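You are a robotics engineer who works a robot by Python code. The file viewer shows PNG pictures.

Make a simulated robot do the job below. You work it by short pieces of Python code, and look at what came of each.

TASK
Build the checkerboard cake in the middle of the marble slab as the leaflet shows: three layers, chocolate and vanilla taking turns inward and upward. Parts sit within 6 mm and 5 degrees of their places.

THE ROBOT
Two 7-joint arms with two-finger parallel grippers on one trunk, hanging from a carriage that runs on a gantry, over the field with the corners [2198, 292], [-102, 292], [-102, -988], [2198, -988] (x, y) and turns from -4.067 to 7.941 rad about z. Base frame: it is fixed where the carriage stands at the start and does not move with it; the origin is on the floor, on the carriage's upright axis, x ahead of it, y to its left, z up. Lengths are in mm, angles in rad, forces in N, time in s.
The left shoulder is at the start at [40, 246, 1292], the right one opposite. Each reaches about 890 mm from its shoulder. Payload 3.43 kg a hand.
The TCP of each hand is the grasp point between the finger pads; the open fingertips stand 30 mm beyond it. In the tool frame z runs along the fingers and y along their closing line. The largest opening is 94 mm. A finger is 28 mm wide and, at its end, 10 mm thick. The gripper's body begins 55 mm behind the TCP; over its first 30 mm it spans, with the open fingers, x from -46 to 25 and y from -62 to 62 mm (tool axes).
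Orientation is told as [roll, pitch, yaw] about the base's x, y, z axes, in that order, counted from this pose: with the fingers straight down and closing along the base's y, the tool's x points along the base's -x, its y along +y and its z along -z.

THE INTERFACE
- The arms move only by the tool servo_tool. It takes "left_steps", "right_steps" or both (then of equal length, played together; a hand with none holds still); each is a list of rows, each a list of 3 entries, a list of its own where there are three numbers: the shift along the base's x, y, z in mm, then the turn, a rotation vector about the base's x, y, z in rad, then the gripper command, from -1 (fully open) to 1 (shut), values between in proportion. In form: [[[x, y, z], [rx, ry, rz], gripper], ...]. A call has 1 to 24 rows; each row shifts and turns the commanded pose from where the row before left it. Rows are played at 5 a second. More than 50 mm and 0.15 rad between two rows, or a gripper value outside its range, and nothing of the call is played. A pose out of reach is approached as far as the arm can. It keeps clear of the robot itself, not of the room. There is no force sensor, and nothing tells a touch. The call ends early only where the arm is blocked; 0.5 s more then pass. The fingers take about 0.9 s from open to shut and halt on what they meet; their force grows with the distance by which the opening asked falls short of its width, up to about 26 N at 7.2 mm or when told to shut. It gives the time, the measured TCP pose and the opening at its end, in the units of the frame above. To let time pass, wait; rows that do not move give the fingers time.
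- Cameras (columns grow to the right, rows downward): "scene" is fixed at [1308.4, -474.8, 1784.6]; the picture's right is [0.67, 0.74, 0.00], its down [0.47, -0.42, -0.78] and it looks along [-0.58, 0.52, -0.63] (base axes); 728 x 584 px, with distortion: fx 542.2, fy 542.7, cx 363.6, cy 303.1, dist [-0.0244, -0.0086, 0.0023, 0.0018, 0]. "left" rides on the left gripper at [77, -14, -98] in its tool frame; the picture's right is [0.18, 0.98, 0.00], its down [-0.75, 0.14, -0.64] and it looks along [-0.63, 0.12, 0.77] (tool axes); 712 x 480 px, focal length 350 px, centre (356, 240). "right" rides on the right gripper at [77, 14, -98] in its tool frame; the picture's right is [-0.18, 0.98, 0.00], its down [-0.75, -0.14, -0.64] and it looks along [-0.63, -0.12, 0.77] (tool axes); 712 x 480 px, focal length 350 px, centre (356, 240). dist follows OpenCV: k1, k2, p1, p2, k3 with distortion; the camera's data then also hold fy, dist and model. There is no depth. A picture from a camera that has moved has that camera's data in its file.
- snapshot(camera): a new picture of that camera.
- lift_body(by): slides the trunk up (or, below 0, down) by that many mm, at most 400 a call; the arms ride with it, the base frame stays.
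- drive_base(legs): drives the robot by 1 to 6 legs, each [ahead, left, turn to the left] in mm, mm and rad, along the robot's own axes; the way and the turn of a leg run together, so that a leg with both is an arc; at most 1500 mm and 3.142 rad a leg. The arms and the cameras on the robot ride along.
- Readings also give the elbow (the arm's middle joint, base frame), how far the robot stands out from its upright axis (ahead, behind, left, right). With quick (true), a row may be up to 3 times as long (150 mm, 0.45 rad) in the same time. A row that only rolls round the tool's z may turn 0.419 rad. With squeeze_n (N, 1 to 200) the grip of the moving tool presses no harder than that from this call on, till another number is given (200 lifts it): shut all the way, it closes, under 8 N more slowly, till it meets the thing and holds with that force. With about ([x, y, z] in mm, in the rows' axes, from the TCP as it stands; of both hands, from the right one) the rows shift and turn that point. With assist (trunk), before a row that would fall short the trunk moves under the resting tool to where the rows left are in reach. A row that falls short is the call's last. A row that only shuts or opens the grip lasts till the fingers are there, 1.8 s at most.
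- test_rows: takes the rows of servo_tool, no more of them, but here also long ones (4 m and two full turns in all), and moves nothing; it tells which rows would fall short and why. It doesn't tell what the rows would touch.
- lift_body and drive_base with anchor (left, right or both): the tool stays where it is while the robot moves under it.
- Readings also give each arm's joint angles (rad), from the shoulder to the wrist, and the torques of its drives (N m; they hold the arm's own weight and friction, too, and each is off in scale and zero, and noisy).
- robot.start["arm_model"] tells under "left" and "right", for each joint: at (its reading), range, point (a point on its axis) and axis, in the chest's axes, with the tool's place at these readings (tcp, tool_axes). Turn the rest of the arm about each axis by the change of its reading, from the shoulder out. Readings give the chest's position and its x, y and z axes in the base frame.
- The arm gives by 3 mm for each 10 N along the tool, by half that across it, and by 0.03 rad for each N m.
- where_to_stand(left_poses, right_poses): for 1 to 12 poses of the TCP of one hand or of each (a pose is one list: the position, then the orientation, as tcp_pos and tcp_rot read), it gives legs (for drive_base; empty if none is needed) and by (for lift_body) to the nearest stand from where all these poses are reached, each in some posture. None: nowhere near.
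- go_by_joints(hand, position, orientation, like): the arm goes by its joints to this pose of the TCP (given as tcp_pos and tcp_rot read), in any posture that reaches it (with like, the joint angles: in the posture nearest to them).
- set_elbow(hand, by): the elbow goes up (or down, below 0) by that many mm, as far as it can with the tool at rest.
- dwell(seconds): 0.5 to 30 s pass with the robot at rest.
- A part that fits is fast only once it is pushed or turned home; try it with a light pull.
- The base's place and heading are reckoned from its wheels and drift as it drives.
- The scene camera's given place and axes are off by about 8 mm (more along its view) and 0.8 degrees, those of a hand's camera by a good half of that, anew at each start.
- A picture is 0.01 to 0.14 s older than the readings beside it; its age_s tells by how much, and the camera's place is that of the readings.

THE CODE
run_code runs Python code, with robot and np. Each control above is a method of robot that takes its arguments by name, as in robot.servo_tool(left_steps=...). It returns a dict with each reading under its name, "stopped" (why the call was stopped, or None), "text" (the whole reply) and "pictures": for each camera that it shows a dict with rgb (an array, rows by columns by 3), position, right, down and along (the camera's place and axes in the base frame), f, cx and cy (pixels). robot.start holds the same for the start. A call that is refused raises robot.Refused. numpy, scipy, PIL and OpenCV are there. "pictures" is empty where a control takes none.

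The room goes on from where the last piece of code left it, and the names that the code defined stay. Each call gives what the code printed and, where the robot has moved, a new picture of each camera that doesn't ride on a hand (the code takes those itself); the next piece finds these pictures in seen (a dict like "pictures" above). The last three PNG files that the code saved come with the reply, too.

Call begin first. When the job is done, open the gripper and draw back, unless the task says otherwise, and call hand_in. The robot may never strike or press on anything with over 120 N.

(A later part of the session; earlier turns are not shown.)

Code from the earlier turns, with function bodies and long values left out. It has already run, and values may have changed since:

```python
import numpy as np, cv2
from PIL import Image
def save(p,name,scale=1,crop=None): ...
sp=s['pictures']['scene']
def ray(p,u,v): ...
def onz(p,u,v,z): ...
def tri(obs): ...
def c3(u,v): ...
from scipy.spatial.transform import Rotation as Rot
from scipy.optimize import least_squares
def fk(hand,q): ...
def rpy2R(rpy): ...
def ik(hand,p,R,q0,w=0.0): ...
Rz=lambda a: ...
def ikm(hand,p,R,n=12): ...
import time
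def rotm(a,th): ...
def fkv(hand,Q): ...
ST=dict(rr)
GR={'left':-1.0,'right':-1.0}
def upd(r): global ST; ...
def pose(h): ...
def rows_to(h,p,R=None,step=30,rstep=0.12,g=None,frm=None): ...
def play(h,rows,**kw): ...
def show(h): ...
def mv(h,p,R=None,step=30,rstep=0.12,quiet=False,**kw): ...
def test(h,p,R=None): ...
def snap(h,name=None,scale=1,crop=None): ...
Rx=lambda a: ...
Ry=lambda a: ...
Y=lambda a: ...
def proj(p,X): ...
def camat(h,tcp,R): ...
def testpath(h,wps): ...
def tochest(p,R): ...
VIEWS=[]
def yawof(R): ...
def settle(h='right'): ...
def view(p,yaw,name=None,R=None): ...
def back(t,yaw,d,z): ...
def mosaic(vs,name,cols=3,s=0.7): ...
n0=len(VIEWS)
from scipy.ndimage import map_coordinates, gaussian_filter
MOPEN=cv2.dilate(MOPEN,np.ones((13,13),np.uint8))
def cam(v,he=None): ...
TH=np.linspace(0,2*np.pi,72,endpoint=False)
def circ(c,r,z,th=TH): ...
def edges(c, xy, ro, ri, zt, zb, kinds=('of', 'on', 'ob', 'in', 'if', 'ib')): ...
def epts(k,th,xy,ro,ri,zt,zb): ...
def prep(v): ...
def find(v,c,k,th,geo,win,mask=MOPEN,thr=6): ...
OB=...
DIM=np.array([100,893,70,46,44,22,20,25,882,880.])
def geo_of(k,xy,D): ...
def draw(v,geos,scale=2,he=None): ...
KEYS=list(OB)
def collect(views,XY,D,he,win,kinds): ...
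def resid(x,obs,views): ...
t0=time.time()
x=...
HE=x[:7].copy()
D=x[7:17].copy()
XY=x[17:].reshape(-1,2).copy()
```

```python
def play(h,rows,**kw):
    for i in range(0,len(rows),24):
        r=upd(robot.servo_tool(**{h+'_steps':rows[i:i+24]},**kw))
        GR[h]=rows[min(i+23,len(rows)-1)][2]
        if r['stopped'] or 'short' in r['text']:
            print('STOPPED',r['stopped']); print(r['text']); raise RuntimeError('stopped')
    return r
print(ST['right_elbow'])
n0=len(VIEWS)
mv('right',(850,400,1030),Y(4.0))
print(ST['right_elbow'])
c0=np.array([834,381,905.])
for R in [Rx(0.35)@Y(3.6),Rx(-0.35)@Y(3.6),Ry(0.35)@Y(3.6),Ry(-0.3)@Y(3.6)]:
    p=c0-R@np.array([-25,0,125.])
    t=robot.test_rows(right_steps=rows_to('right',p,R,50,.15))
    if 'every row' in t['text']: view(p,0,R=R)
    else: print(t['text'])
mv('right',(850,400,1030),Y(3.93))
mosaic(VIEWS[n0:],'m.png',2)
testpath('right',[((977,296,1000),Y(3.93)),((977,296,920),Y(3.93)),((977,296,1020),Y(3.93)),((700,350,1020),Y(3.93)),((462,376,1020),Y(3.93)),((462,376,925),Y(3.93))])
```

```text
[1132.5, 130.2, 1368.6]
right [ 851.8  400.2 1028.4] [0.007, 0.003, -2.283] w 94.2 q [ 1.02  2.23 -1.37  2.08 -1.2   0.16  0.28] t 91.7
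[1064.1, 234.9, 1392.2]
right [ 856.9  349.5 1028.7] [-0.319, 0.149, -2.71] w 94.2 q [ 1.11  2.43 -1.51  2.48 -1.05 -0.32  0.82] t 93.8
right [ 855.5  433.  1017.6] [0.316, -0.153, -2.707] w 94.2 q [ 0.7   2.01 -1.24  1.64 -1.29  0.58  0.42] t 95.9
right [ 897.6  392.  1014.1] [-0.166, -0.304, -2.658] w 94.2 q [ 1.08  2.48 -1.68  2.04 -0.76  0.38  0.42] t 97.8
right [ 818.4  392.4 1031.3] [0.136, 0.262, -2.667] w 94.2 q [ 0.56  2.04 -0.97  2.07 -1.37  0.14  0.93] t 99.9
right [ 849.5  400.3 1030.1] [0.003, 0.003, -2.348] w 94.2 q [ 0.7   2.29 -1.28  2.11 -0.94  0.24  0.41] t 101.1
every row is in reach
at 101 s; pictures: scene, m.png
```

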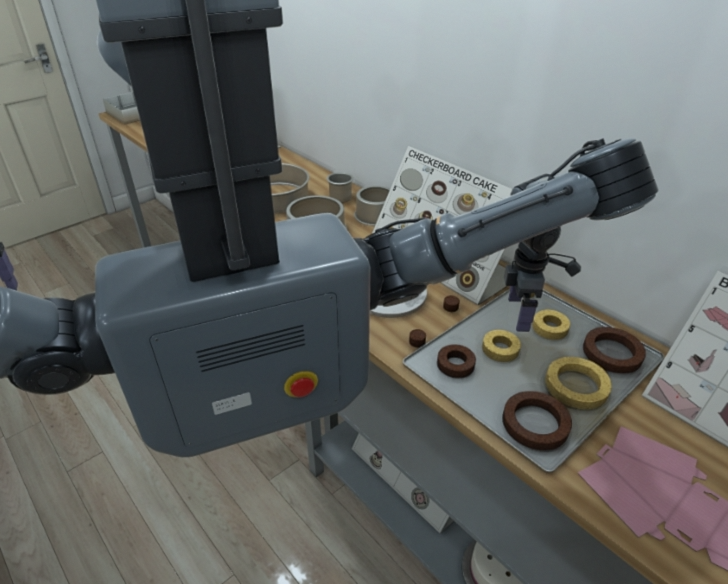

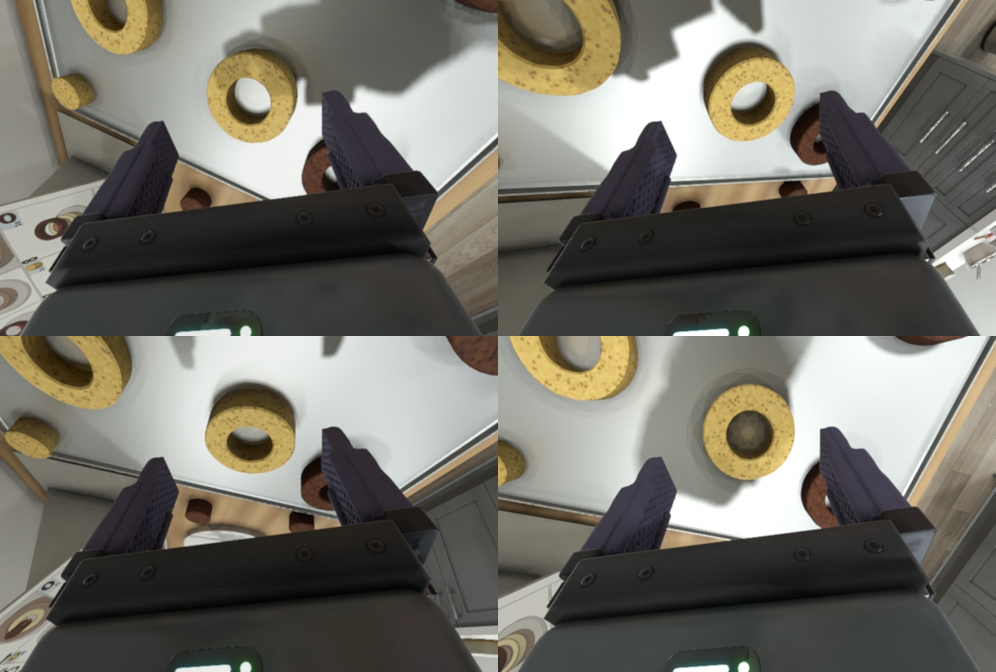

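```python
from scipy.sparse import lil_matrix
def perturb(c,v,d):
    Rr=Rot.from_rotvec(d[3:]/1000).as_matrix(); c=dict(c)
    c['position']=v['tcp']+Rr@(c['position']-v['tcp'])+d[:3]
    for k in ('right','down','along'): c[k]=Rr@c[k]
    return c
NV=len(VIEWS)
def resid2(x,obs,views):
    he=x[:7]; D=x[7:17]; XY=x[17:37].reshape(-1,2); dv=x[37:].reshape(-1,6)
    cs=[perturb(cam(v,he),v,d) for v,d in zip(views,dv)]; out=[]
    for vi,j,kd,th,P,N,st in obs:
        out.append(((proj(cs[vi],epts(kd,th,*geo_of(KEYS[j],XY[j],D)))-P)*N).sum(1))
    r=np.concatenate(out); r=np.sign(r)*0.5*np.sqrt(np.log1p((r/0.5)**2))
    return np.r_[r,he[:3]/3,he[3:6]/6,he[6]*10,(dv/[.5,.5,.5,1.5,1.5,1.5]).ravel()]
x=np.r_[HE,D,XY.ravel(),np.zeros(6*NV)]
for it in range(3):
    he=x[:7];Dd=x[7:17];XYd=x[17:37].reshape(-1,2);dv=x[37:].reshape(-1,6); obs=[]
    for vi,v in enumerate(VIEWS):
        c=perturb(cam(v,he),v,dv[vi])
        for j,k in enumerate(KEYS):
            g=geo_of(k,XYd[j],Dd)
            if np.linalg.norm(c['position'][:2]-XYd[j])>1.3*(c['position'][2]-900): continue
            for kd,th in edges(c,*g):
                if k=='slab' and kd=='ob': continue
                f=find(v,c,kd,th,g,2.5 if it==0 else 2)
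                if f is not None and len(f[0]): obs.append((vi,j,kd)+f)
    nr=sum(len(o[3]) for o in obs); S=lil_matrix((nr+7+6*NV,len(x)),dtype=int); i=0
    for o in obs:
        n=len(o[3]); S[i:i+n,:17]=1; S[i:i+n,17+2*o[1]:19+2*o[1]]=1; S[i:i+n,37+6*o[0]:43+6*o[0]]=1; i+=n
    for k in range(7): S[nr+k,k]=1
    for k in range(6*NV): S[nr+7+k,37+k]=1
    s=least_squares(resid2,x,args=(obs,VIEWS),jac_sparsity=S,max_nfev=12,tr_options=dict(atol=1e-10,btol=1e-10)); x=s.x
    print(np.median(abs(s.fun[:nr])),x[:7],x[7:17],x[37:].reshape(-1,6).std(0))
HE=x[:7].copy(); D=x[7:17].copy(); XY=x[17:37].reshape(-1,2).copy()
for k,p in zip(KEYS,XY): print(k,p)
v=VIEWS[11]; c=cam(v); im=cv2.resize(v['rgb'],None,fx=3,fy=3,interpolation=cv2.INTER_CUBIC); im=(255*(im/255.)**0.6).astype(np.uint8)
for sy in(-1,1):
    for zz in (30,20,10,0):
        for xx in(-14,0,14):
            for yy in ((47,57) if zz==30 else (47,)):
                p=proj(c,v['tcp']+v['R']@np.array([xx,sy*yy,zz]))[0]
                cv2.circle(im,(int(p[0]*3+1),int(p[1]*3+1)),2,(255,0,0) if zz==30 else (0,255,0),-1)
Image.fromarray(im[300:950,400:1800]).save('f.png')
```

```text
0.18935676330210888 [ 2.15  1.45 -1.94  2.61  5.89  1.86 -0.02] [ 99.39 900.1   66.94  45.25  42.99  22.19  19.96  22.66 891.46 887.69] [0.35 0.37 0.32 0.69 0.48 0.42]
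0.18347382370172938 [ 2.12  2.05 -2.53  2.77  6.05  1.84 -0.02] [ 99.35 901.07  66.92  45.23  43.01  22.2   19.98  22.64 892.37 888.56] [0.46 0.43 0.34 0.83 0.49 0.49]
0.21748604695034232 [ 2.1   2.24 -2.74  2.78  6.11  1.86 -0.02] [ 99.34 901.39  66.91  45.22  43.01  22.2   19.98  22.62 892.68 888.86] [0.48 0.44 0.35 0.84 0.5  0.51]
slab [502.26 335.74]
cP1 [649.75 415.99]
cP2 [683.58 255.21]
vP [749.28 607.84]
cM [797.69 262.73]
vM1 [834.6  380.55]
vM2 [869.62 534.11]
cL1 [1017.01  256.66]
vL [1017.16  412.3 ]
cL2 [1017.27  568.03]
at 101 s; pictures: f.png
```

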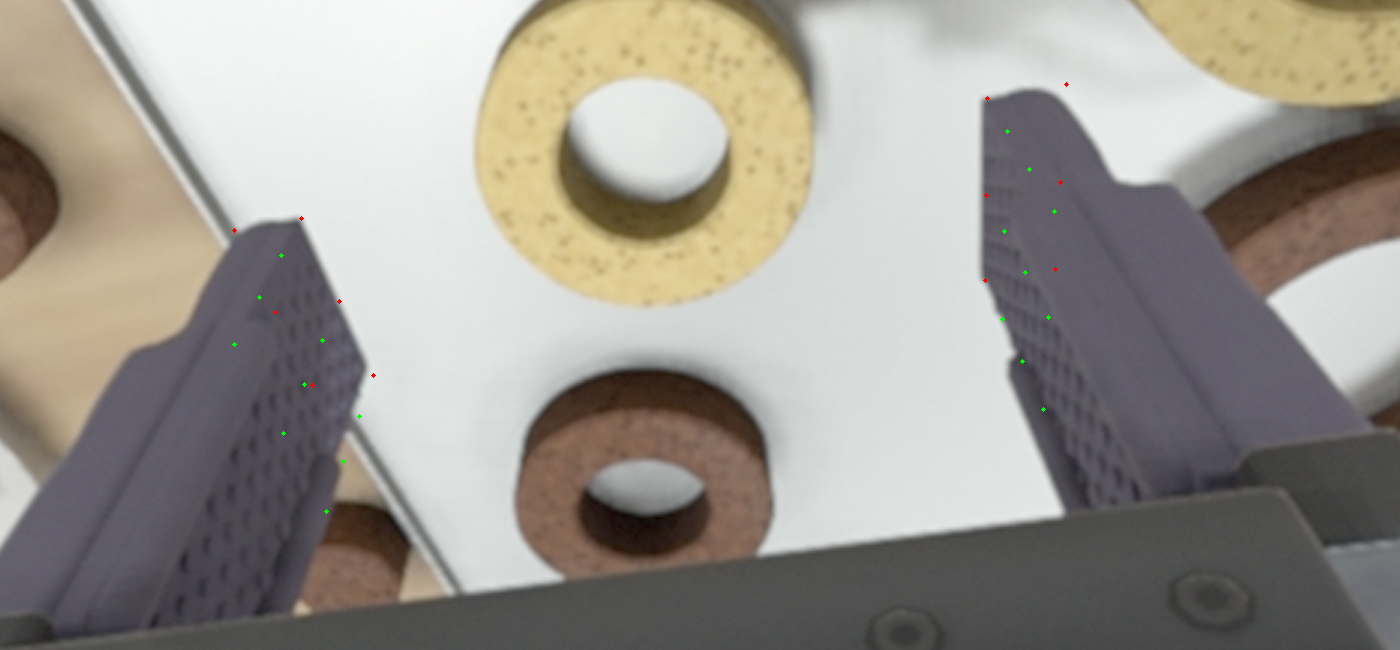

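```python
ZS,ZT,ZTRAY,H=D[1],D[9],D[8],D[7]
POS={k:p.copy() for k,p in zip(KEYS,XY)}
def gw(w): return float(np.clip(1-2*w/94.2,-1,1))
def grip(g,**kw):
    play('right',[[[0,0,0],[0,0,0],float(g)]],**kw); settle(); print('width',ST['right_gripper_width'])
def fine(p,R,tol=0.6,n=3,step=15,**kw):
    mv('right',p,R,step=step,quiet=True,**kw); settle()
    for i in range(n):
        a,Ra=pose('right')
        if np.linalg.norm(a-p)<tol and Rot.from_matrix(R@Ra.T).magnitude()<0.004: break
        mv('right',p,R,quiet=True,**kw); settle()
    show('right')
BODY=np.array([(120,318),(65,405),(80,415),(30,480),(690,480),(625,368),(612,340),(565,262),(487,270),(235,303)],np.int32)
def fmask(v,w):
    c=cam(v); M=np.zeros((480,712),np.uint8); cv2.fillPoly(M,[BODY],1)
    for sy in(-1,1):
        for (z0,z1,t,xw) in((30,10,11,14.5),(12,-55,20,15.5),(-35,-55,30,19)):
            B=np.array([[xx,sy*(w/2+yy),zz] for xx in(-xw,xw) for yy in(0,t) for zz in(z0,z1)])
            cv2.fillConvexPoly(M,cv2.convexHull(proj(c,v['tcp']+B@v['R'].T).astype(np.int32)),1)
    return cv2.dilate(M,np.ones((9,9),np.uint8))
def look(name=None,scale=2):
    v=snap('right',name,scale); v['w']=ST['right_gripper_width']; v['mask']=fmask(v,v['w']); return v
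def fit1(v,geo,kinds=('of','on','ob','in','if','ib'),wins=(5,3,2),freez=False,mask=None,thr=6):
    xy,ro,ri,zt,zb=geo; c=cam(v); p=np.array([xy[0],xy[1],0.]); mask=v['mask'] if mask is None else mask
    G=lambda p:(p[:2],ro,ri,zt+p[2]*freez,zb+p[2]*freez)
    for win in wins:
        obs=[]
        for kd,th in edges(c,*G(p),kinds=kinds):
            f=find(v,c,kd,th,G(p),win,mask,thr)
            if f is not None and len(f[0]): obs.append((kd,)+f)
        fun=lambda p:np.concatenate([((proj(c,epts(kd,th,*G(p)))-P)*N).sum(1) for kd,th,P,N,st in obs]+[[p[2]*0.01]])
        s=least_squares(fun,p,loss='cauchy',f_scale=win/4); p=s.x
    return G(p),len(s.fun),float(np.median(abs(s.fun)))
def rep(name,f): print(name,np.array(f[0][0]),'ztop %.1f'%f[0][3],'n',f[1],'res %.2f'%f[2])
YL=3.927; RL=Y(YL); uy=RL[:2,1]
gp=POS['cL1']-55*uy
grip(gw(50))
mv('right',(*gp,1000),RL)
fine(np.r_[gp,960],RL)
v=look()
f=fit1(v,geo_of('cL1',POS['cL1'],D),freez=True); rep('cL1',f)
f=fit1(v,geo_of('cL1',POS['cL1'],D)); rep('cL1',f)
Image.fromarray(draw(v,[f[0]])).save('r.png')
```

```text
width 50.1
right [ 976.8  295.6 1001. ] [-0.001, 0.001, -2.353] w 50.1 q [ 0.51  2.56 -1.78  2.33 -0.39  0.14  0.18] t 104.5
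right [978.2 295.6 958.3] [0.002, 0.002, -2.352] w 50.1 q [ 0.55  2.44 -1.87  2.28 -0.35  0.05  0.17] t 109.2
cL1 [1017.38  256.55] ztop 918.2 n 22 res 0.53
cL1 [1017.35  256.97] ztop 915.3 n 20 res 0.63
at 109 s; pictures: scene, r.png
```

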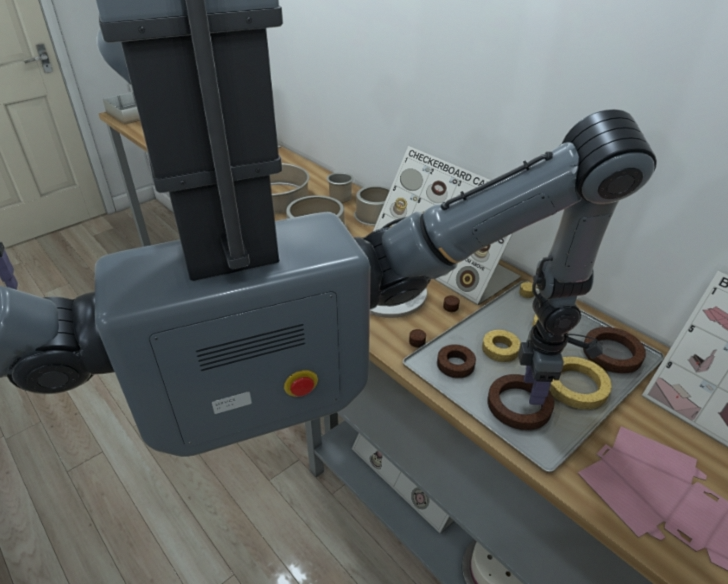

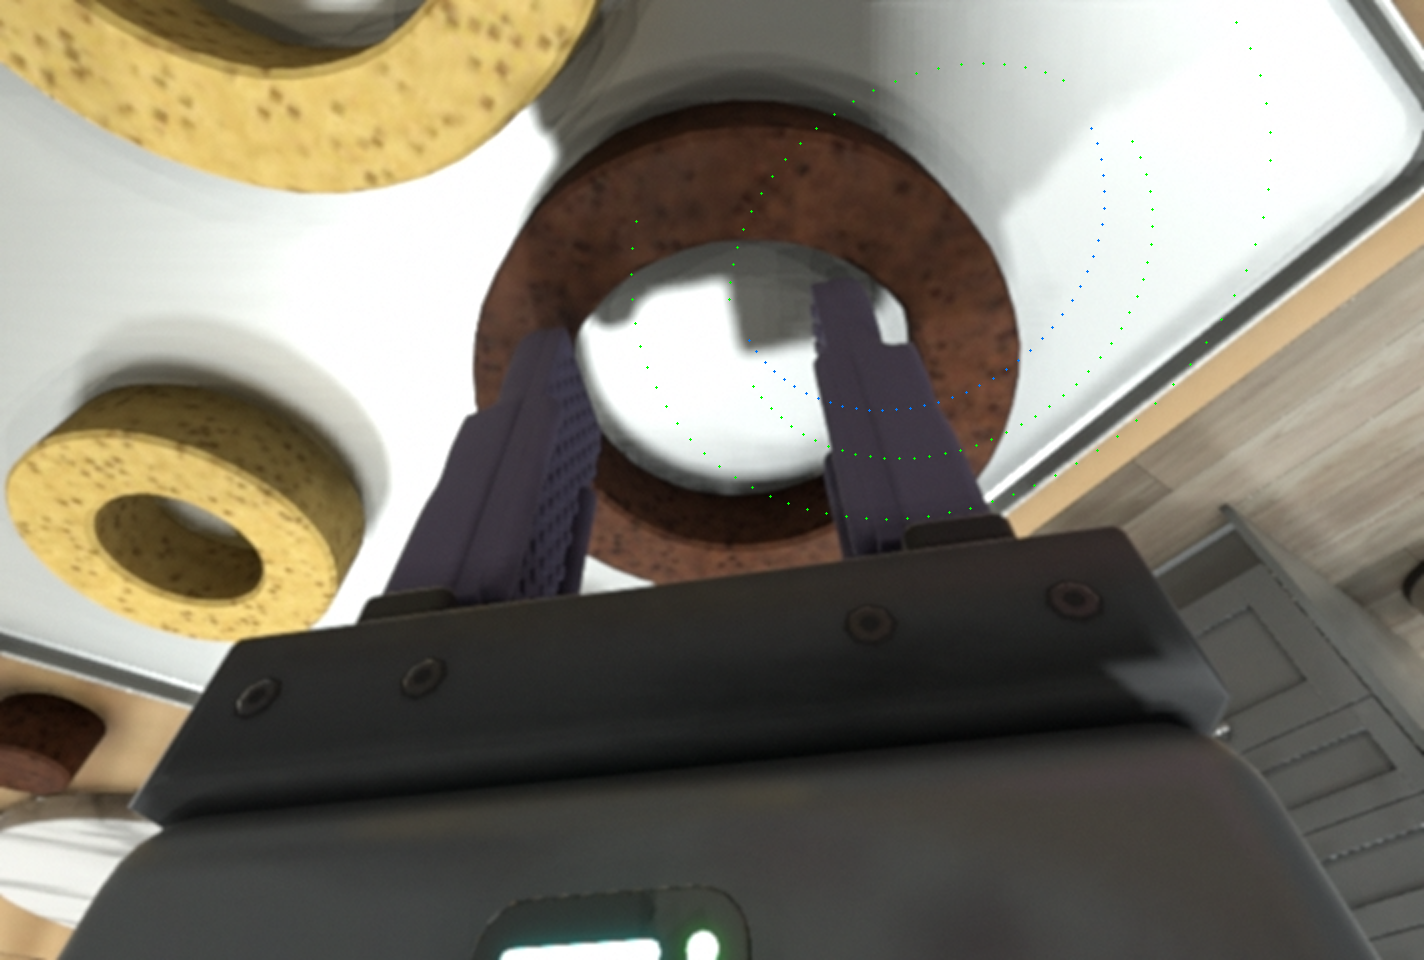

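```python
c=cam(v)
e=[onz(c,u/2,w/2,915.3) for u,w in[(745,122),(475,370),(1018,350)]]
print(e, onz(c,742/2,240/2,915.3), onz(c,735/2,543/2,915.3))
g0=(onz(c,742/2,240/2,915.3)+onz(c,735/2,543/2,915.3))[:2]/2
f=fit1(v,geo_of('cL1',g0,D),wins=(12,8,4,2),freez=True); rep('cL1',f)
print(ST['chest position'],ST['robot x, y, heading'],ST['right_joint torques'])
v0=v
mv('right',(*gp,1030),RL,step=15); settle()
v=look(); gs=[]
for k,p in [('cL1',f[0][0]),('vL',POS['vL']),('cM',POS['cM'])]:
    ff=fit1(v,geo_of(k,p,D)); rep(k,ff); gs.append(ff[0])
Image.fromarray(draw(v,gs)).save('r.png')
s1=snap('scene')
d=np.abs(s1['rgb'].astype(int)-sp['rgb']).sum(2)
Image.fromarray(np.clip(d*2,0,255).astype(np.uint8)).crop((330,250,700,490)).resize((1110,720)).save('d.png')
```

```text
[array([1022.14,  312.32,  915.3 ]), array([942.23, 333.11, 915.3 ]), array([1019.34,  230.67,  915.3 ])] [1003.6   299.37  915.3 ] [930.4  248.01 915.3 ]
cL1 [967.51 272.32] ztop 914.7 n 92 res 0.22
[774.5, -227.9, 1292.8] [773.6, -224.7, 2.789] [-4.01, 7.74, 2.61, -2.57, 0.13, -0.1, -0.5]
right [ 978.9  295.3 1030. ] [-0.004, -0.005, -2.362] w 50.1 q [-0.12  2.56 -1.78  2.35  0.24  0.24  0.32] t 110.7
cL1 [965.96 271.94] ztop 915.3 n 100 res 0.22
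vL [1017.29  411.55] ztop 915.3 n 20 res 0.18
cM [803.74 265.96] ztop 915.3 n 14 res 0.18
at 111 s; pictures: scene, r.png, d.png
```

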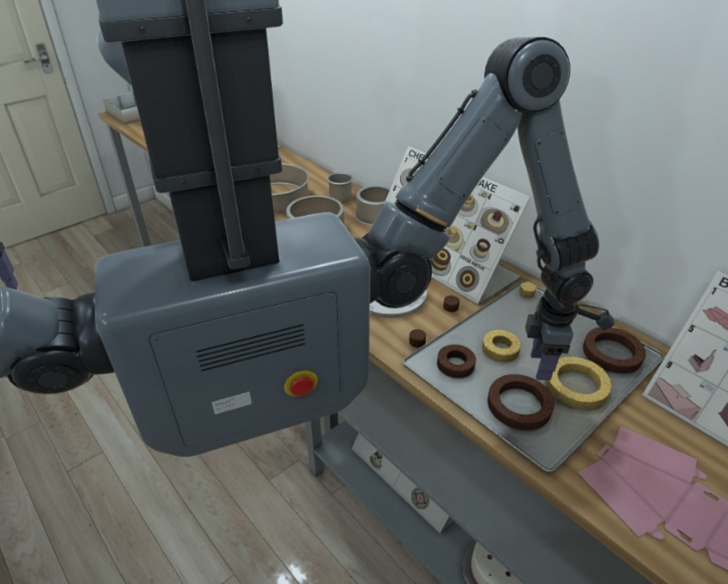

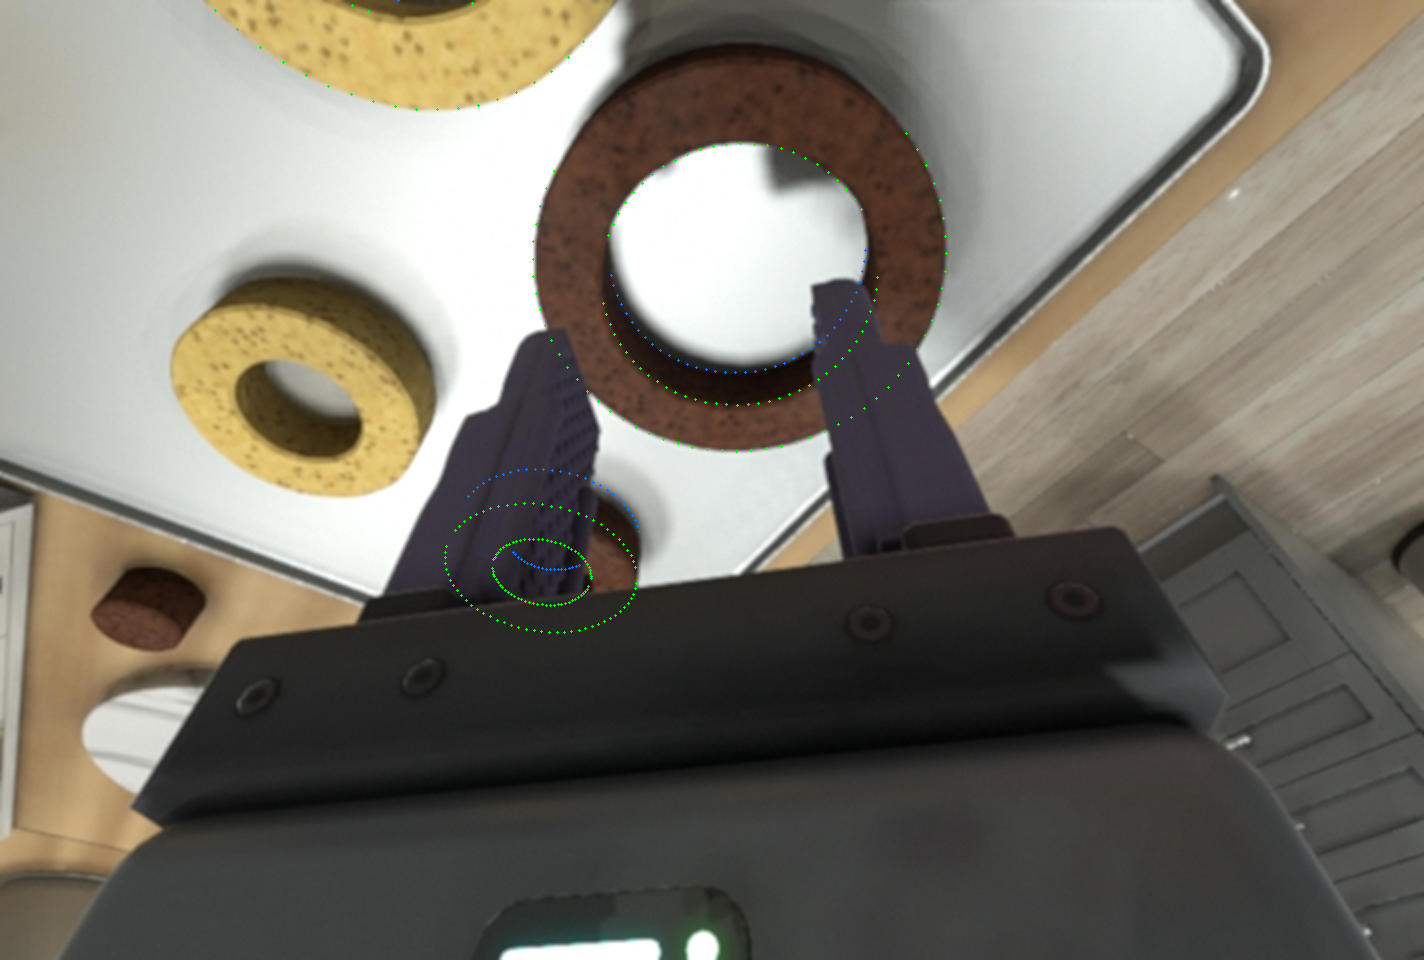

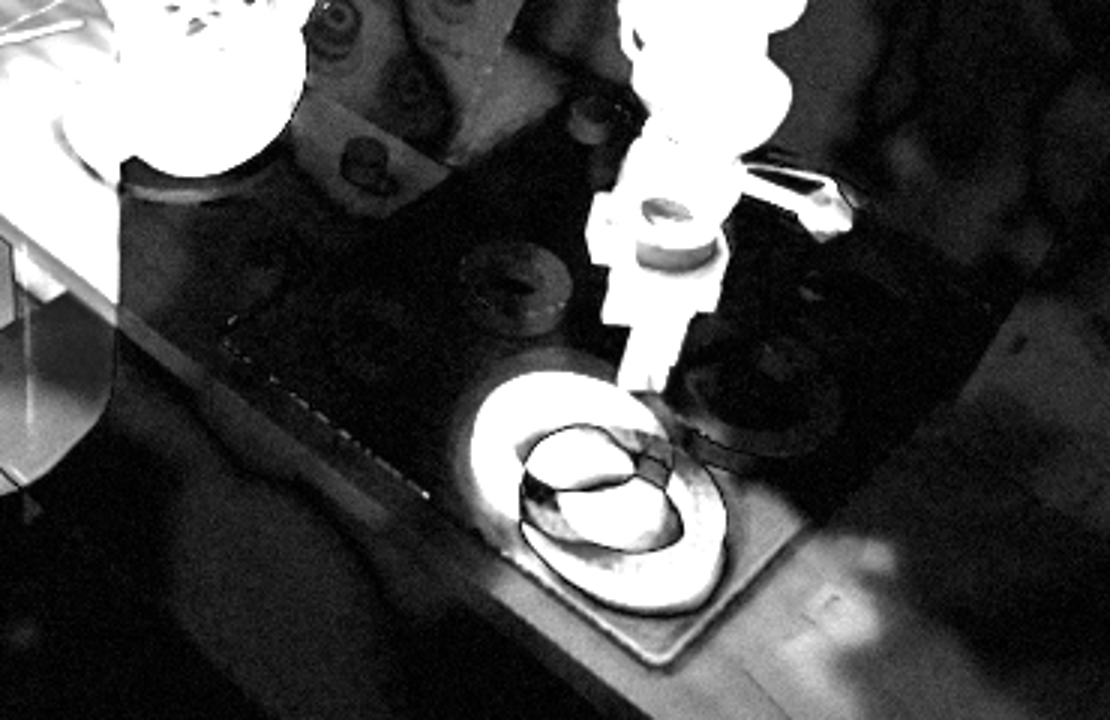

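```python
POS['cL1']=np.array([967.,272.2])
gp=POS['cL1']-55*uy
mv('right',(*gp,1000),RL,step=15)
fine(np.r_[gp,965],RL,n=1)
v=look()
f=fit1(v,geo_of('cL1',POS['cL1'],D),freez=True); rep('cL1',f)
f=fit1(v,geo_of('cL1',POS['cL1'],D)); rep('cL1',f)
Image.fromarray(draw(v,[f[0]])).save('r.png')
```

```text
right [927.9 310.6 999.6] [0.001, -0.001, -2.354] w 50.1 q [-0.15  2.49 -1.55  2.35  0.14  0.14  0.47] t 112.5
right [927.3 311.3 964.7] [0.001, 0.001, -2.354] w 50.1 q [-0.15  2.37 -1.53  2.31  0.13  0.06  0.47] t 115.0
cL1 [966.26 272.65] ztop 914.7 n 106 res 0.21
cL1 [966.24 272.92] ztop 915.3 n 106 res 0.25
at 115 s; pictures: scene, r.png
```

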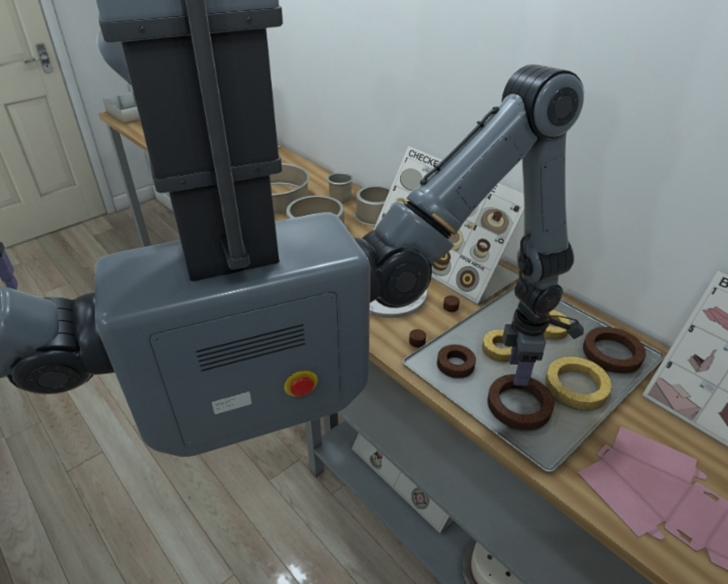

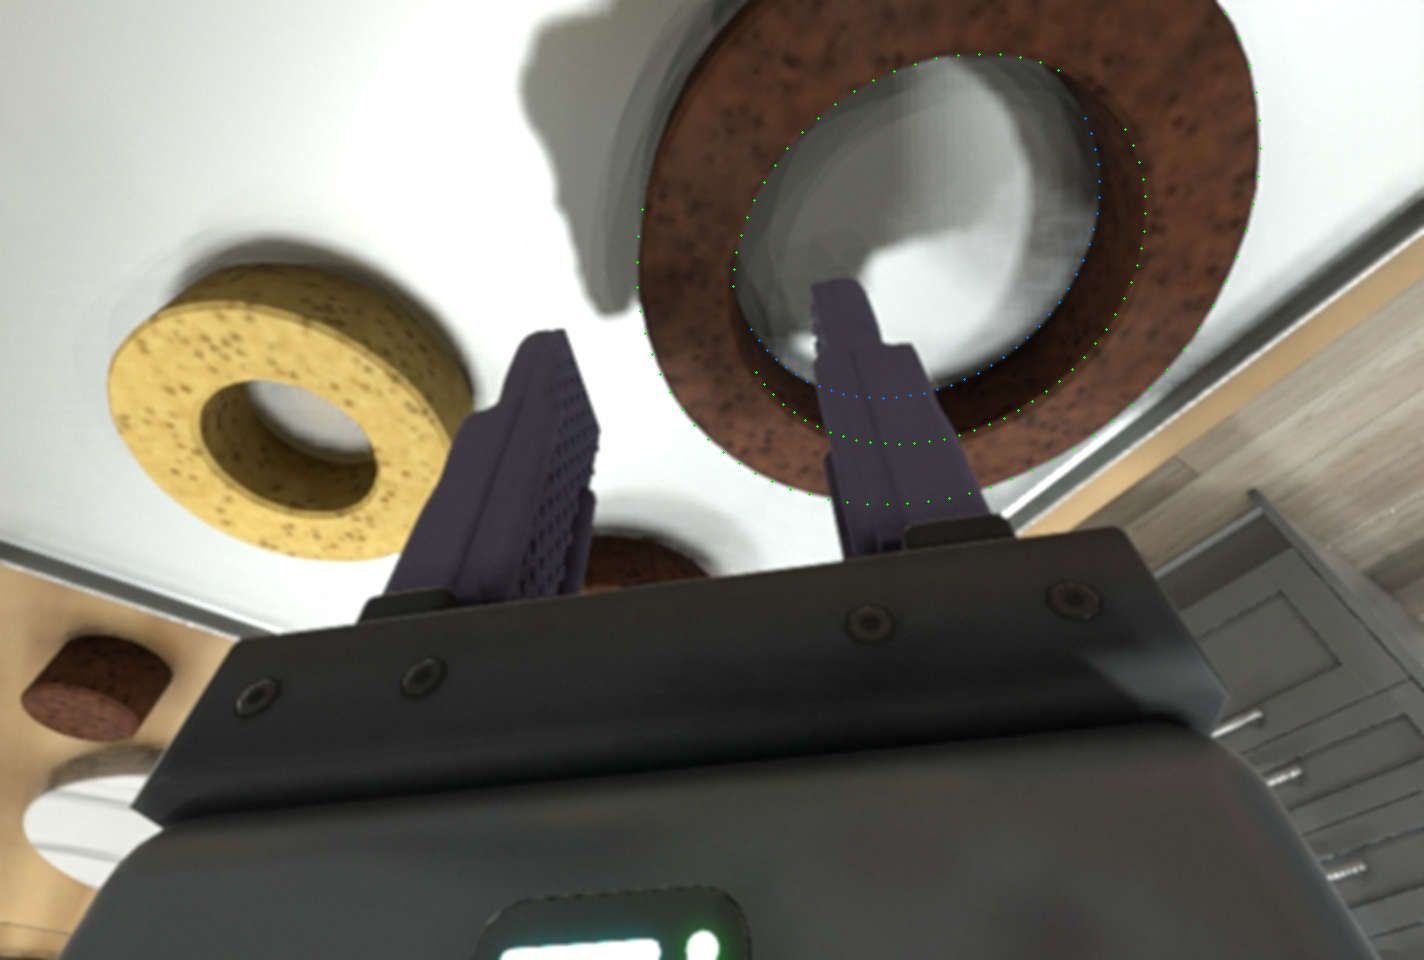

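```python
TH=np.linspace(0,2*np.pi,144,endpoint=False)
def camin(c,o,Rr):
    d=dict(c); d['position']=Rr.T@(c['position']-o)
    for k in('right','down','along'): d[k]=Rr.T@c[k]
    return d
RAD={'L':(D[2],D[3]),'M':(D[4],D[5]),'P':(D[6],0)}
def fit5(v,o,t,kinds=('of','on','ob','in','if','ib'),wins=(5,3,2),tiltw=0.02,zw=0.01,mask=None,thr=6):
    # o: centre of top face
    c=cam(v); g=(np.zeros(2),*RAD[t],0.,-H); p=np.r_[o,0,0]; mask=v['mask'] if mask is None else mask
    C=lambda p:camin(c,p[:3],Rot.from_rotvec([p[3]/1000,p[4]/1000,0]).as_matrix())
    for win in wins:
        obs=[]; cc=C(p)
        for kd,th in edges(cc,*g,kinds=kinds):
            f=find(v,cc,kd,th,g,win,mask,thr)
            if f is not None and len(f[0]): obs.append((kd,)+f)
        def fun(p):
            cc=C(p); r=np.concatenate([((proj(cc,epts(kd,th,*g))-P)*N).sum(1) for kd,th,P,N,st in obs]); fs=win/4
            return np.r_[np.sign(r)*fs*np.sqrt(np.log1p((r/fs)**2)),p[3:]*tiltw,(p[2]-o[2])*zw]
        s=least_squares(fun,p); p=s.x
    return p,len(s.fun),float(np.median(abs(s.fun)))
def draw5(v,items,scale=2,gam=1):
    c=cam(v); im=cv2.resize(v['rgb'],None,fx=scale,fy=scale,interpolation=cv2.INTER_CUBIC); im=(255*(im/255.)**gam).astype(np.uint8)
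    for p,t in items:
        p=np.r_[p,0,0][:5]
        cc=camin(c,p[:3],Rot.from_rotvec([p[3]/1000,p[4]/1000,0]).as_matrix()); g=(np.zeros(2),*RAD[t],0.,-H)
        for k,th in edges(cc,*g):
            for q in proj(cc,epts(k,th[::2],*g)):
                if abs(q).max()<2000: cv2.circle(im,(int(round((q[0]+.5)*scale-.5)),int(round((q[1]+.5)*scale-.5))),1,(0,255,0) if k[1]!='b' else (0,120,255),-1)
    return Image.fromarray(im)
def inhand(v,guess,t,**kw):
    p,n,res=fit5(v,v['tcp']+v['R']@guess,t,**kw)
    o=v['R'].T@(p[:3]-v['tcp']); nz=v['R'].T@Rot.from_rotvec([p[3]/1000,p[4]/1000,0]).apply([0,0,1.])
    print('in hand',o,'tilt mrad',nz[:2]*1000,'world',p,'n',n,'res %.2f'%res); return o,p
POS['cL1']=np.array([966.4,272.6]); gp=POS['cL1']-55*uy
fine(np.r_[gp,927],RL,n=1,step=8)
v=look(); o,p=inhand(v,np.array([0,55,11.7]),'L')
grip(1,squeeze_n=12)
v=look(); o,p=inhand(v,o,'L')
mv('right',np.r_[gp,950],RL,step=6); settle()
v=look(); o,p=inhand(v,o,'L'); print(v['w'])
draw5(v,[(p,'L')],gam=.7).save('r.png')
```

```text
right [927.8 312.3 927.5] [0.004, 0.001, -2.361] w 50.1 q [-0.17  2.24 -1.5   2.25  0.12 -0.01  0.48] t 118.1
Traceback (most recent call last):
  File "code27", line 37, in <module>
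    v=look(); o,p=inhand(v,np.array([0,55,11.7]),'L')
                  ~~~~~~^^^^^^^^^^^^^^^^^^^^^^^^^^^^^
  File "code27", line 32, in inhand
    p,n,res=fit5(v,v['tcp']+v['R']@guess,t,**kw)
            ~~~~^^^^^^^^^^^^^^^^^^^^^^^^^^^^^^^^
  File "code27", line 14, in fit5
    for kd,th in edges(cc,*g,kinds=kinds):
                 ~~~~~^^^^^^^^^^^^^^^^^^^
  File "code20", line 26, in edges
    E.update({'in':fi>0.0,'if':fi<-0.2,'ib':(fi<-0.2)&vis})
                                            ~~~~~~~~~^~~~
ValueError: operands could not be broadcast together with shapes (144,) (72,)
at 118 s; pictures: scene
```

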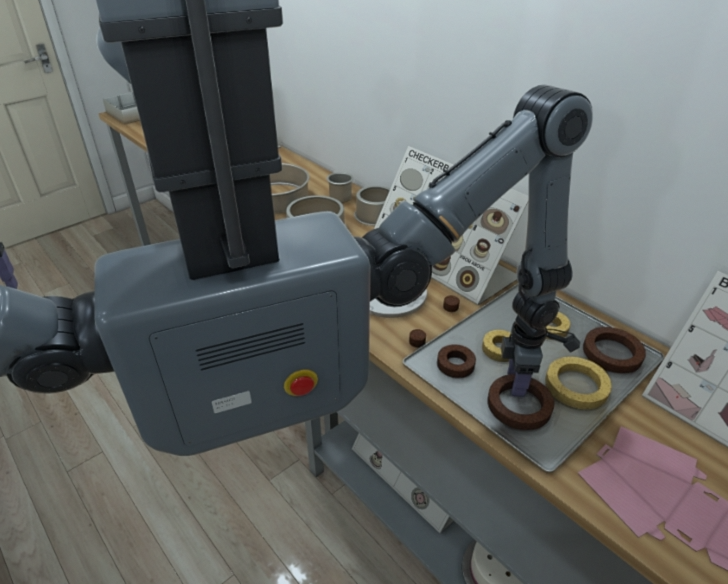

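```python
circ.__defaults__=(TH,)
v=look(); o,p=inhand(v,np.array([0,55,11.7]),'L')
assert np.linalg.norm(o-[0,55,11.7])<4
grip(1,squeeze_n=12)
v=look(); o,p=inhand(v,o,'L')
mv('right',np.r_[gp,950],RL,step=6); settle()
v=look(); o,p=inhand(v,o,'L'); print(v['w'])
draw5(v,[(p,'L')],gam=.7).save('r.png')
```

```text
in hand [-1.66 55.04 12.65] tilt mrad [0.47 3.24] world [965.4  272.   915.07  -0.17  -0.92] n 185 res 0.22
width 23.1
in hand [-0.26 54.63 12.59] tilt mrad [-2.44 -6.55] world [965.89 273.45 915.19   1.32  -2.13] n 169 res 0.20
right [927.4 313.1 950.3] [0.0, 0.001, -2.356] w 23.1 q [-0.17  2.32 -1.52  2.29  0.13  0.03  0.47] t 121.7
in hand [-1.73 55.41 12.33] tilt mrad [ 0.6  -7.85] world [965.38 272.71 937.77  -5.27  -5.83] n 164 res 0.21
23.1
at 122 s; pictures: scene, r.png
```

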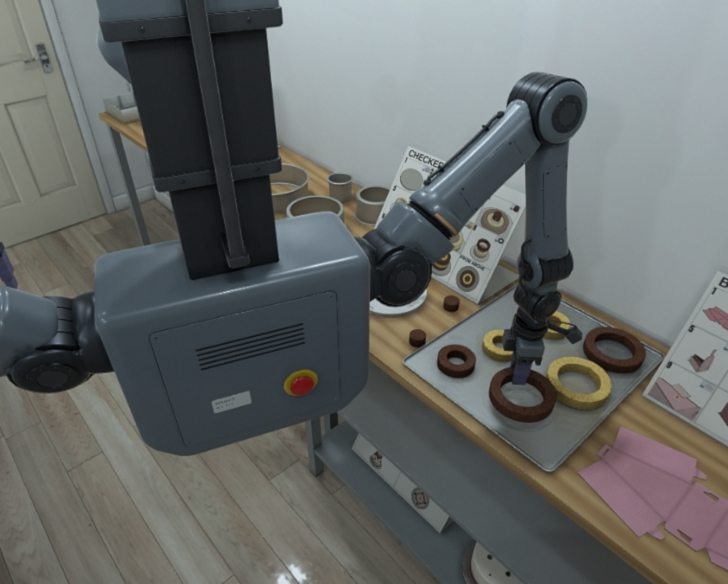

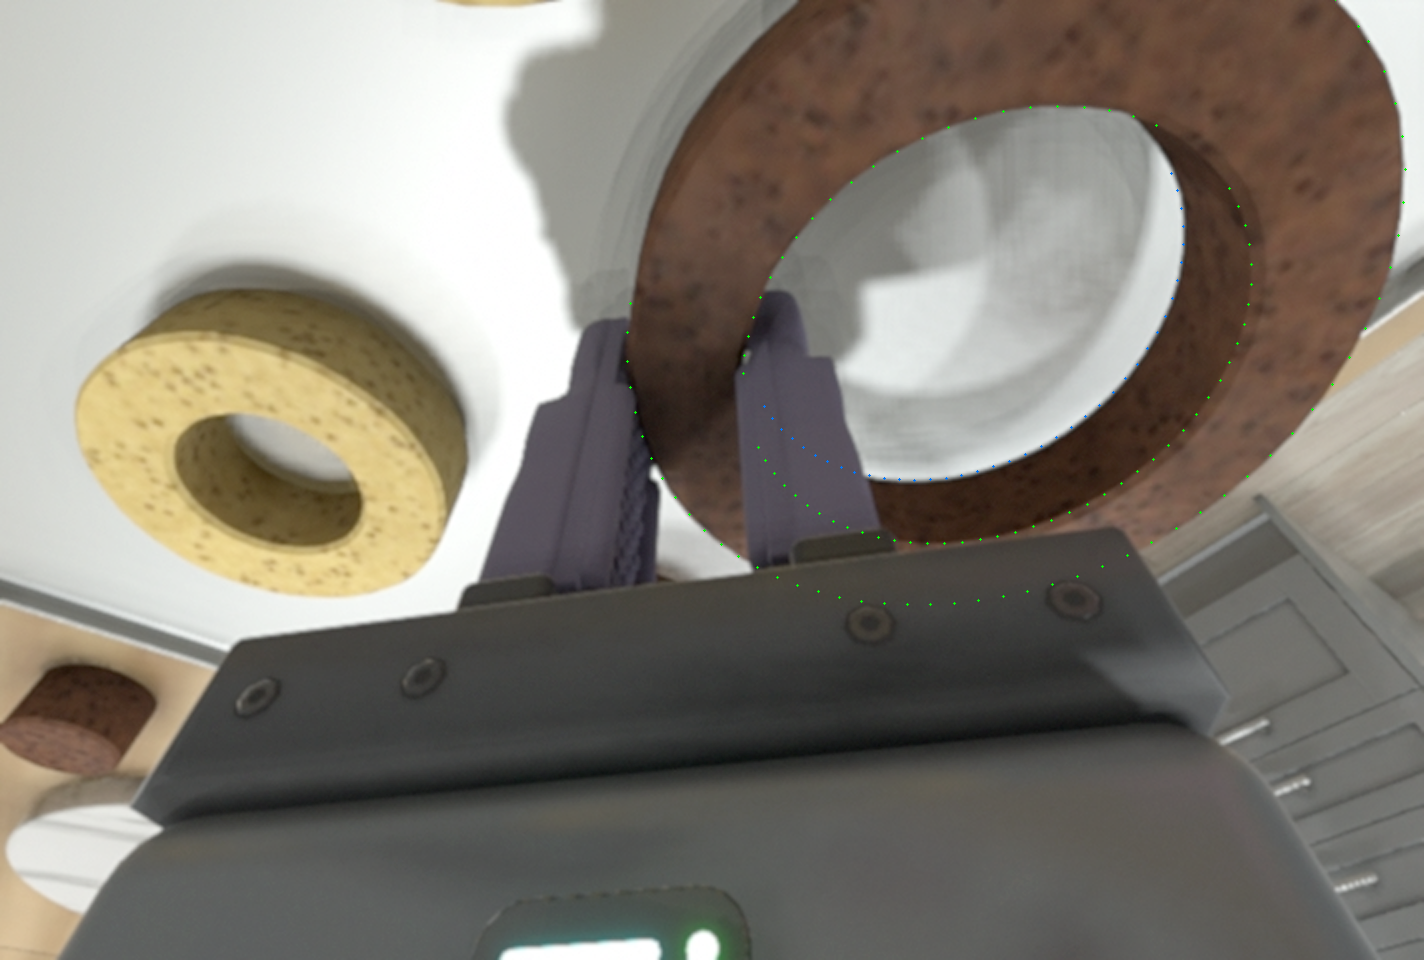

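```python
CT=np.array([w['R'].T@(w['position']-w['tcp']) for w in VIEWS]); print(CT.mean(0),CT.std(0))
CR=Rot.from_matrix([w['R'].T@np.c_[w['right'],w['down'],w['along']] for w in VIEWS]); CRm=CR.mean(); print((CR*CRm.inv()).as_rotvec().std(0)*1000)
print(v['R'].T@(v['position']-v['tcp']))
CTm=CT.mean(0); CRm=CRm.as_matrix()
def look(name=None,scale=2):
    v=snap('right',name,scale); v['w']=ST['right_gripper_width']
    C=np.c_[v['right'],v['down'],v['along']]; U,_,Vt=np.linalg.svd(C); v['R']=U@Vt@CRm.T; v['tcp']=v['position']-v['R']@CTm
    v['mask']=fmask(v,v['w']); return v
mv('right',np.r_[gp,1010],RL,step=15)
SL=POS['slab']
tp=SL-(RL@o)[:2]
mv('right',(700,350,1010),RL,step=25)
mv('right',(*tp,1000),RL,step=25)
fine(np.r_[tp,975],RL,n=1)
v=look(); o,p=inhand(v,o,'L')
def ringmask(v,p,t):
    c=cam(v); ro,ri=RAD[t]; M=np.zeros((480,712),np.uint8)
    for a in TH[::2]:
        B=np.vstack([circ(p[:2],r,z,np.array([a,a+TH[2]])) for r in(ro,ri) for z in(p[2],p[2]-H)])
        cv2.fillConvexPoly(M,cv2.convexHull(proj(c,B).astype(np.int32)),1)
    return cv2.dilate(M,np.ones((11,11),np.uint8))|v['mask']
f=fit1(v,geo_of('slab',SL,D),kinds=('of','on'),mask=ringmask(v,p,'L')); rep('slab',f)
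Image.fromarray(draw(v,[f[0],(p[:2],*RAD['L'],p[2],p[2]-H)])).save('r.png')
```

```text
[ 76.7   14.44 -97.57] [0.74 0.96 0.74]
[1.3 1.2 1.4]
[ 75.61  14.86 -98.02]
right [ 928.   309.2 1010.2] [0.0, 0.001, -2.356] w 23.1 q [-0.15  2.52 -1.56  2.36  0.14  0.16  0.47] t 123.5
right [ 698.9  351.3 1008. ] [0.002, 0.001, -2.357] w 23.1 q [-0.07  2.27 -0.64  2.21 -0.63  0.21  0.96] t 126.0
right [ 465.6  375.2 1000.9] [0.002, -0.006, -2.356] w 23.1 q [-0.85  2.4   0.21  1.62 -0.72  0.47  1.16] t 128.5
right [464.  375.8 973.9] [-0.001, 0.003, -2.354] w 23.1 q [-0.93  2.4   0.23  1.6  -0.69  0.44  1.18] t 131.0
in hand [-0.6  54.99 12.78] tilt mrad [ 1.28 -6.86] world [502.58 338.51 961.68  -2.41  -7.11] n 164 res 0.23
slab [503.28 336.66] ztop 901.4 n 20 res 0.21
at 131 s; pictures: scene, r.png
```

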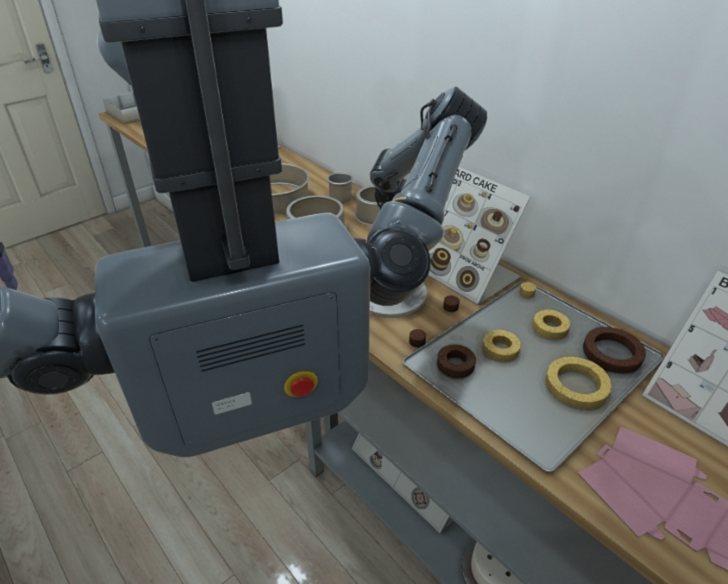

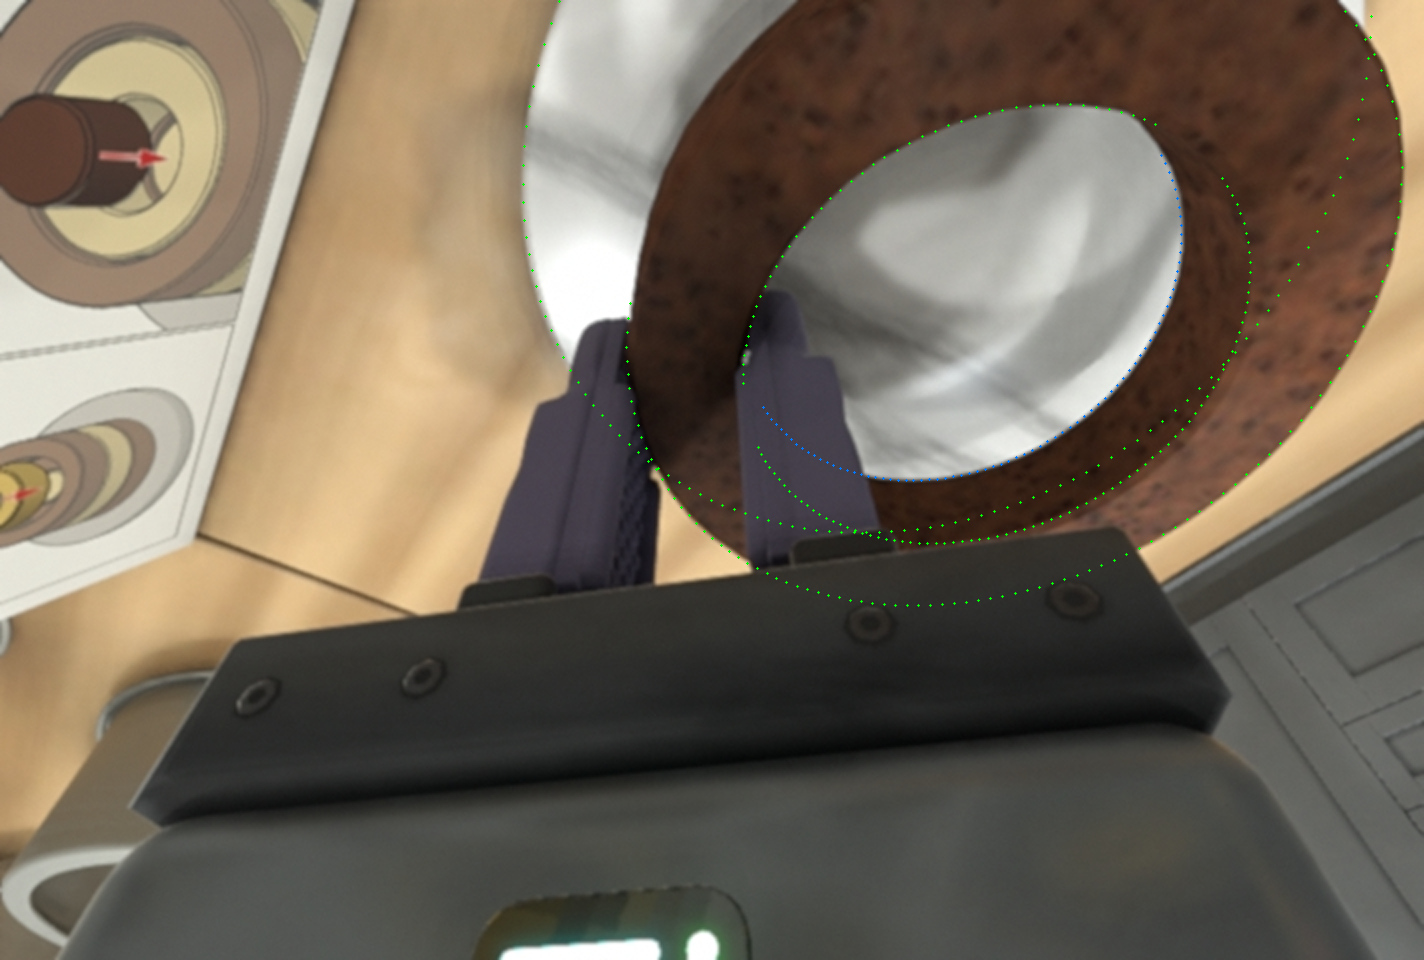

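```python
dv=x[37:].reshape(-1,6)
df=np.array([w['tcp']-(w['position']-w['R']@CTm) for w in VIEWS])
print([np.polyfit(df[:,i],dv[:,i],1)[0].round(2) for i in range(3)])
def shift(d,rv=(0,0,0),step=5):
    d=np.array(d,float); rv=np.array(rv,float); n=int(max(1,np.ceil(np.linalg.norm(d)/step)))
    play('right',[[(d/n).tolist(),(rv/n).tolist(),GR['right']]]*n); settle()
def cfine(p,R,tol=0.5,n=3,step=5):
    for i in range(n+1):
        v=look(); d=np.array(p)-v['tcp']; rv=Rot.from_matrix(R@v['R'].T).as_rotvec()
        print('  err',d,(rv*1000).round(1),'reading',np.array(ST['right_tcp_pos']))
        if i==n or (np.linalg.norm(d)<tol and np.linalg.norm(rv)<0.004): return v
        shift(d,rv,step)
tgt=np.r_[SL,ZS+H]-RL@o
v=cfine(tgt+[0,0,4],RL)
o,p=inhand(v,o,'L')
f=fit1(v,geo_of('slab',SL,D),kinds=('of','on'),mask=ringmask(v,p,'L')); rep('slab',f)
print(ST['right_joint torques'])
```

```text
[np.float64(0.25), np.float64(0.24), np.float64(0.19)]
  err [ -0.22  -2.68 -33.68] [-3.3  3.2 -1.3] reading [464.  375.8 973.9]
  err [ 0.53  1.72 -0.22] [ 4.  -6.5 -0.9] reading [464.  372.8 941.8]
  err [ 1.1  -0.82 -0.08] [ 2.   6.7 -1.8] reading [464.7 375.8 940.1]
  err [0.03 1.12 0.04] [-4.5 -3.6  7.9] reading [464.8 374.1 941.3]
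in hand [-0.59 54.94 12.77] tilt mrad [-1.15 -5.61] world [501.84 334.42 927.68   1.3   -1.21] n 164 res 0.21
slab [500.36 334.58] ztop 901.4 n 23 res 0.18
[18.19, 2.98, 4.27, -6.65, 0.1, -0.03, -0.53]
at 135 s; pictures: scene
```

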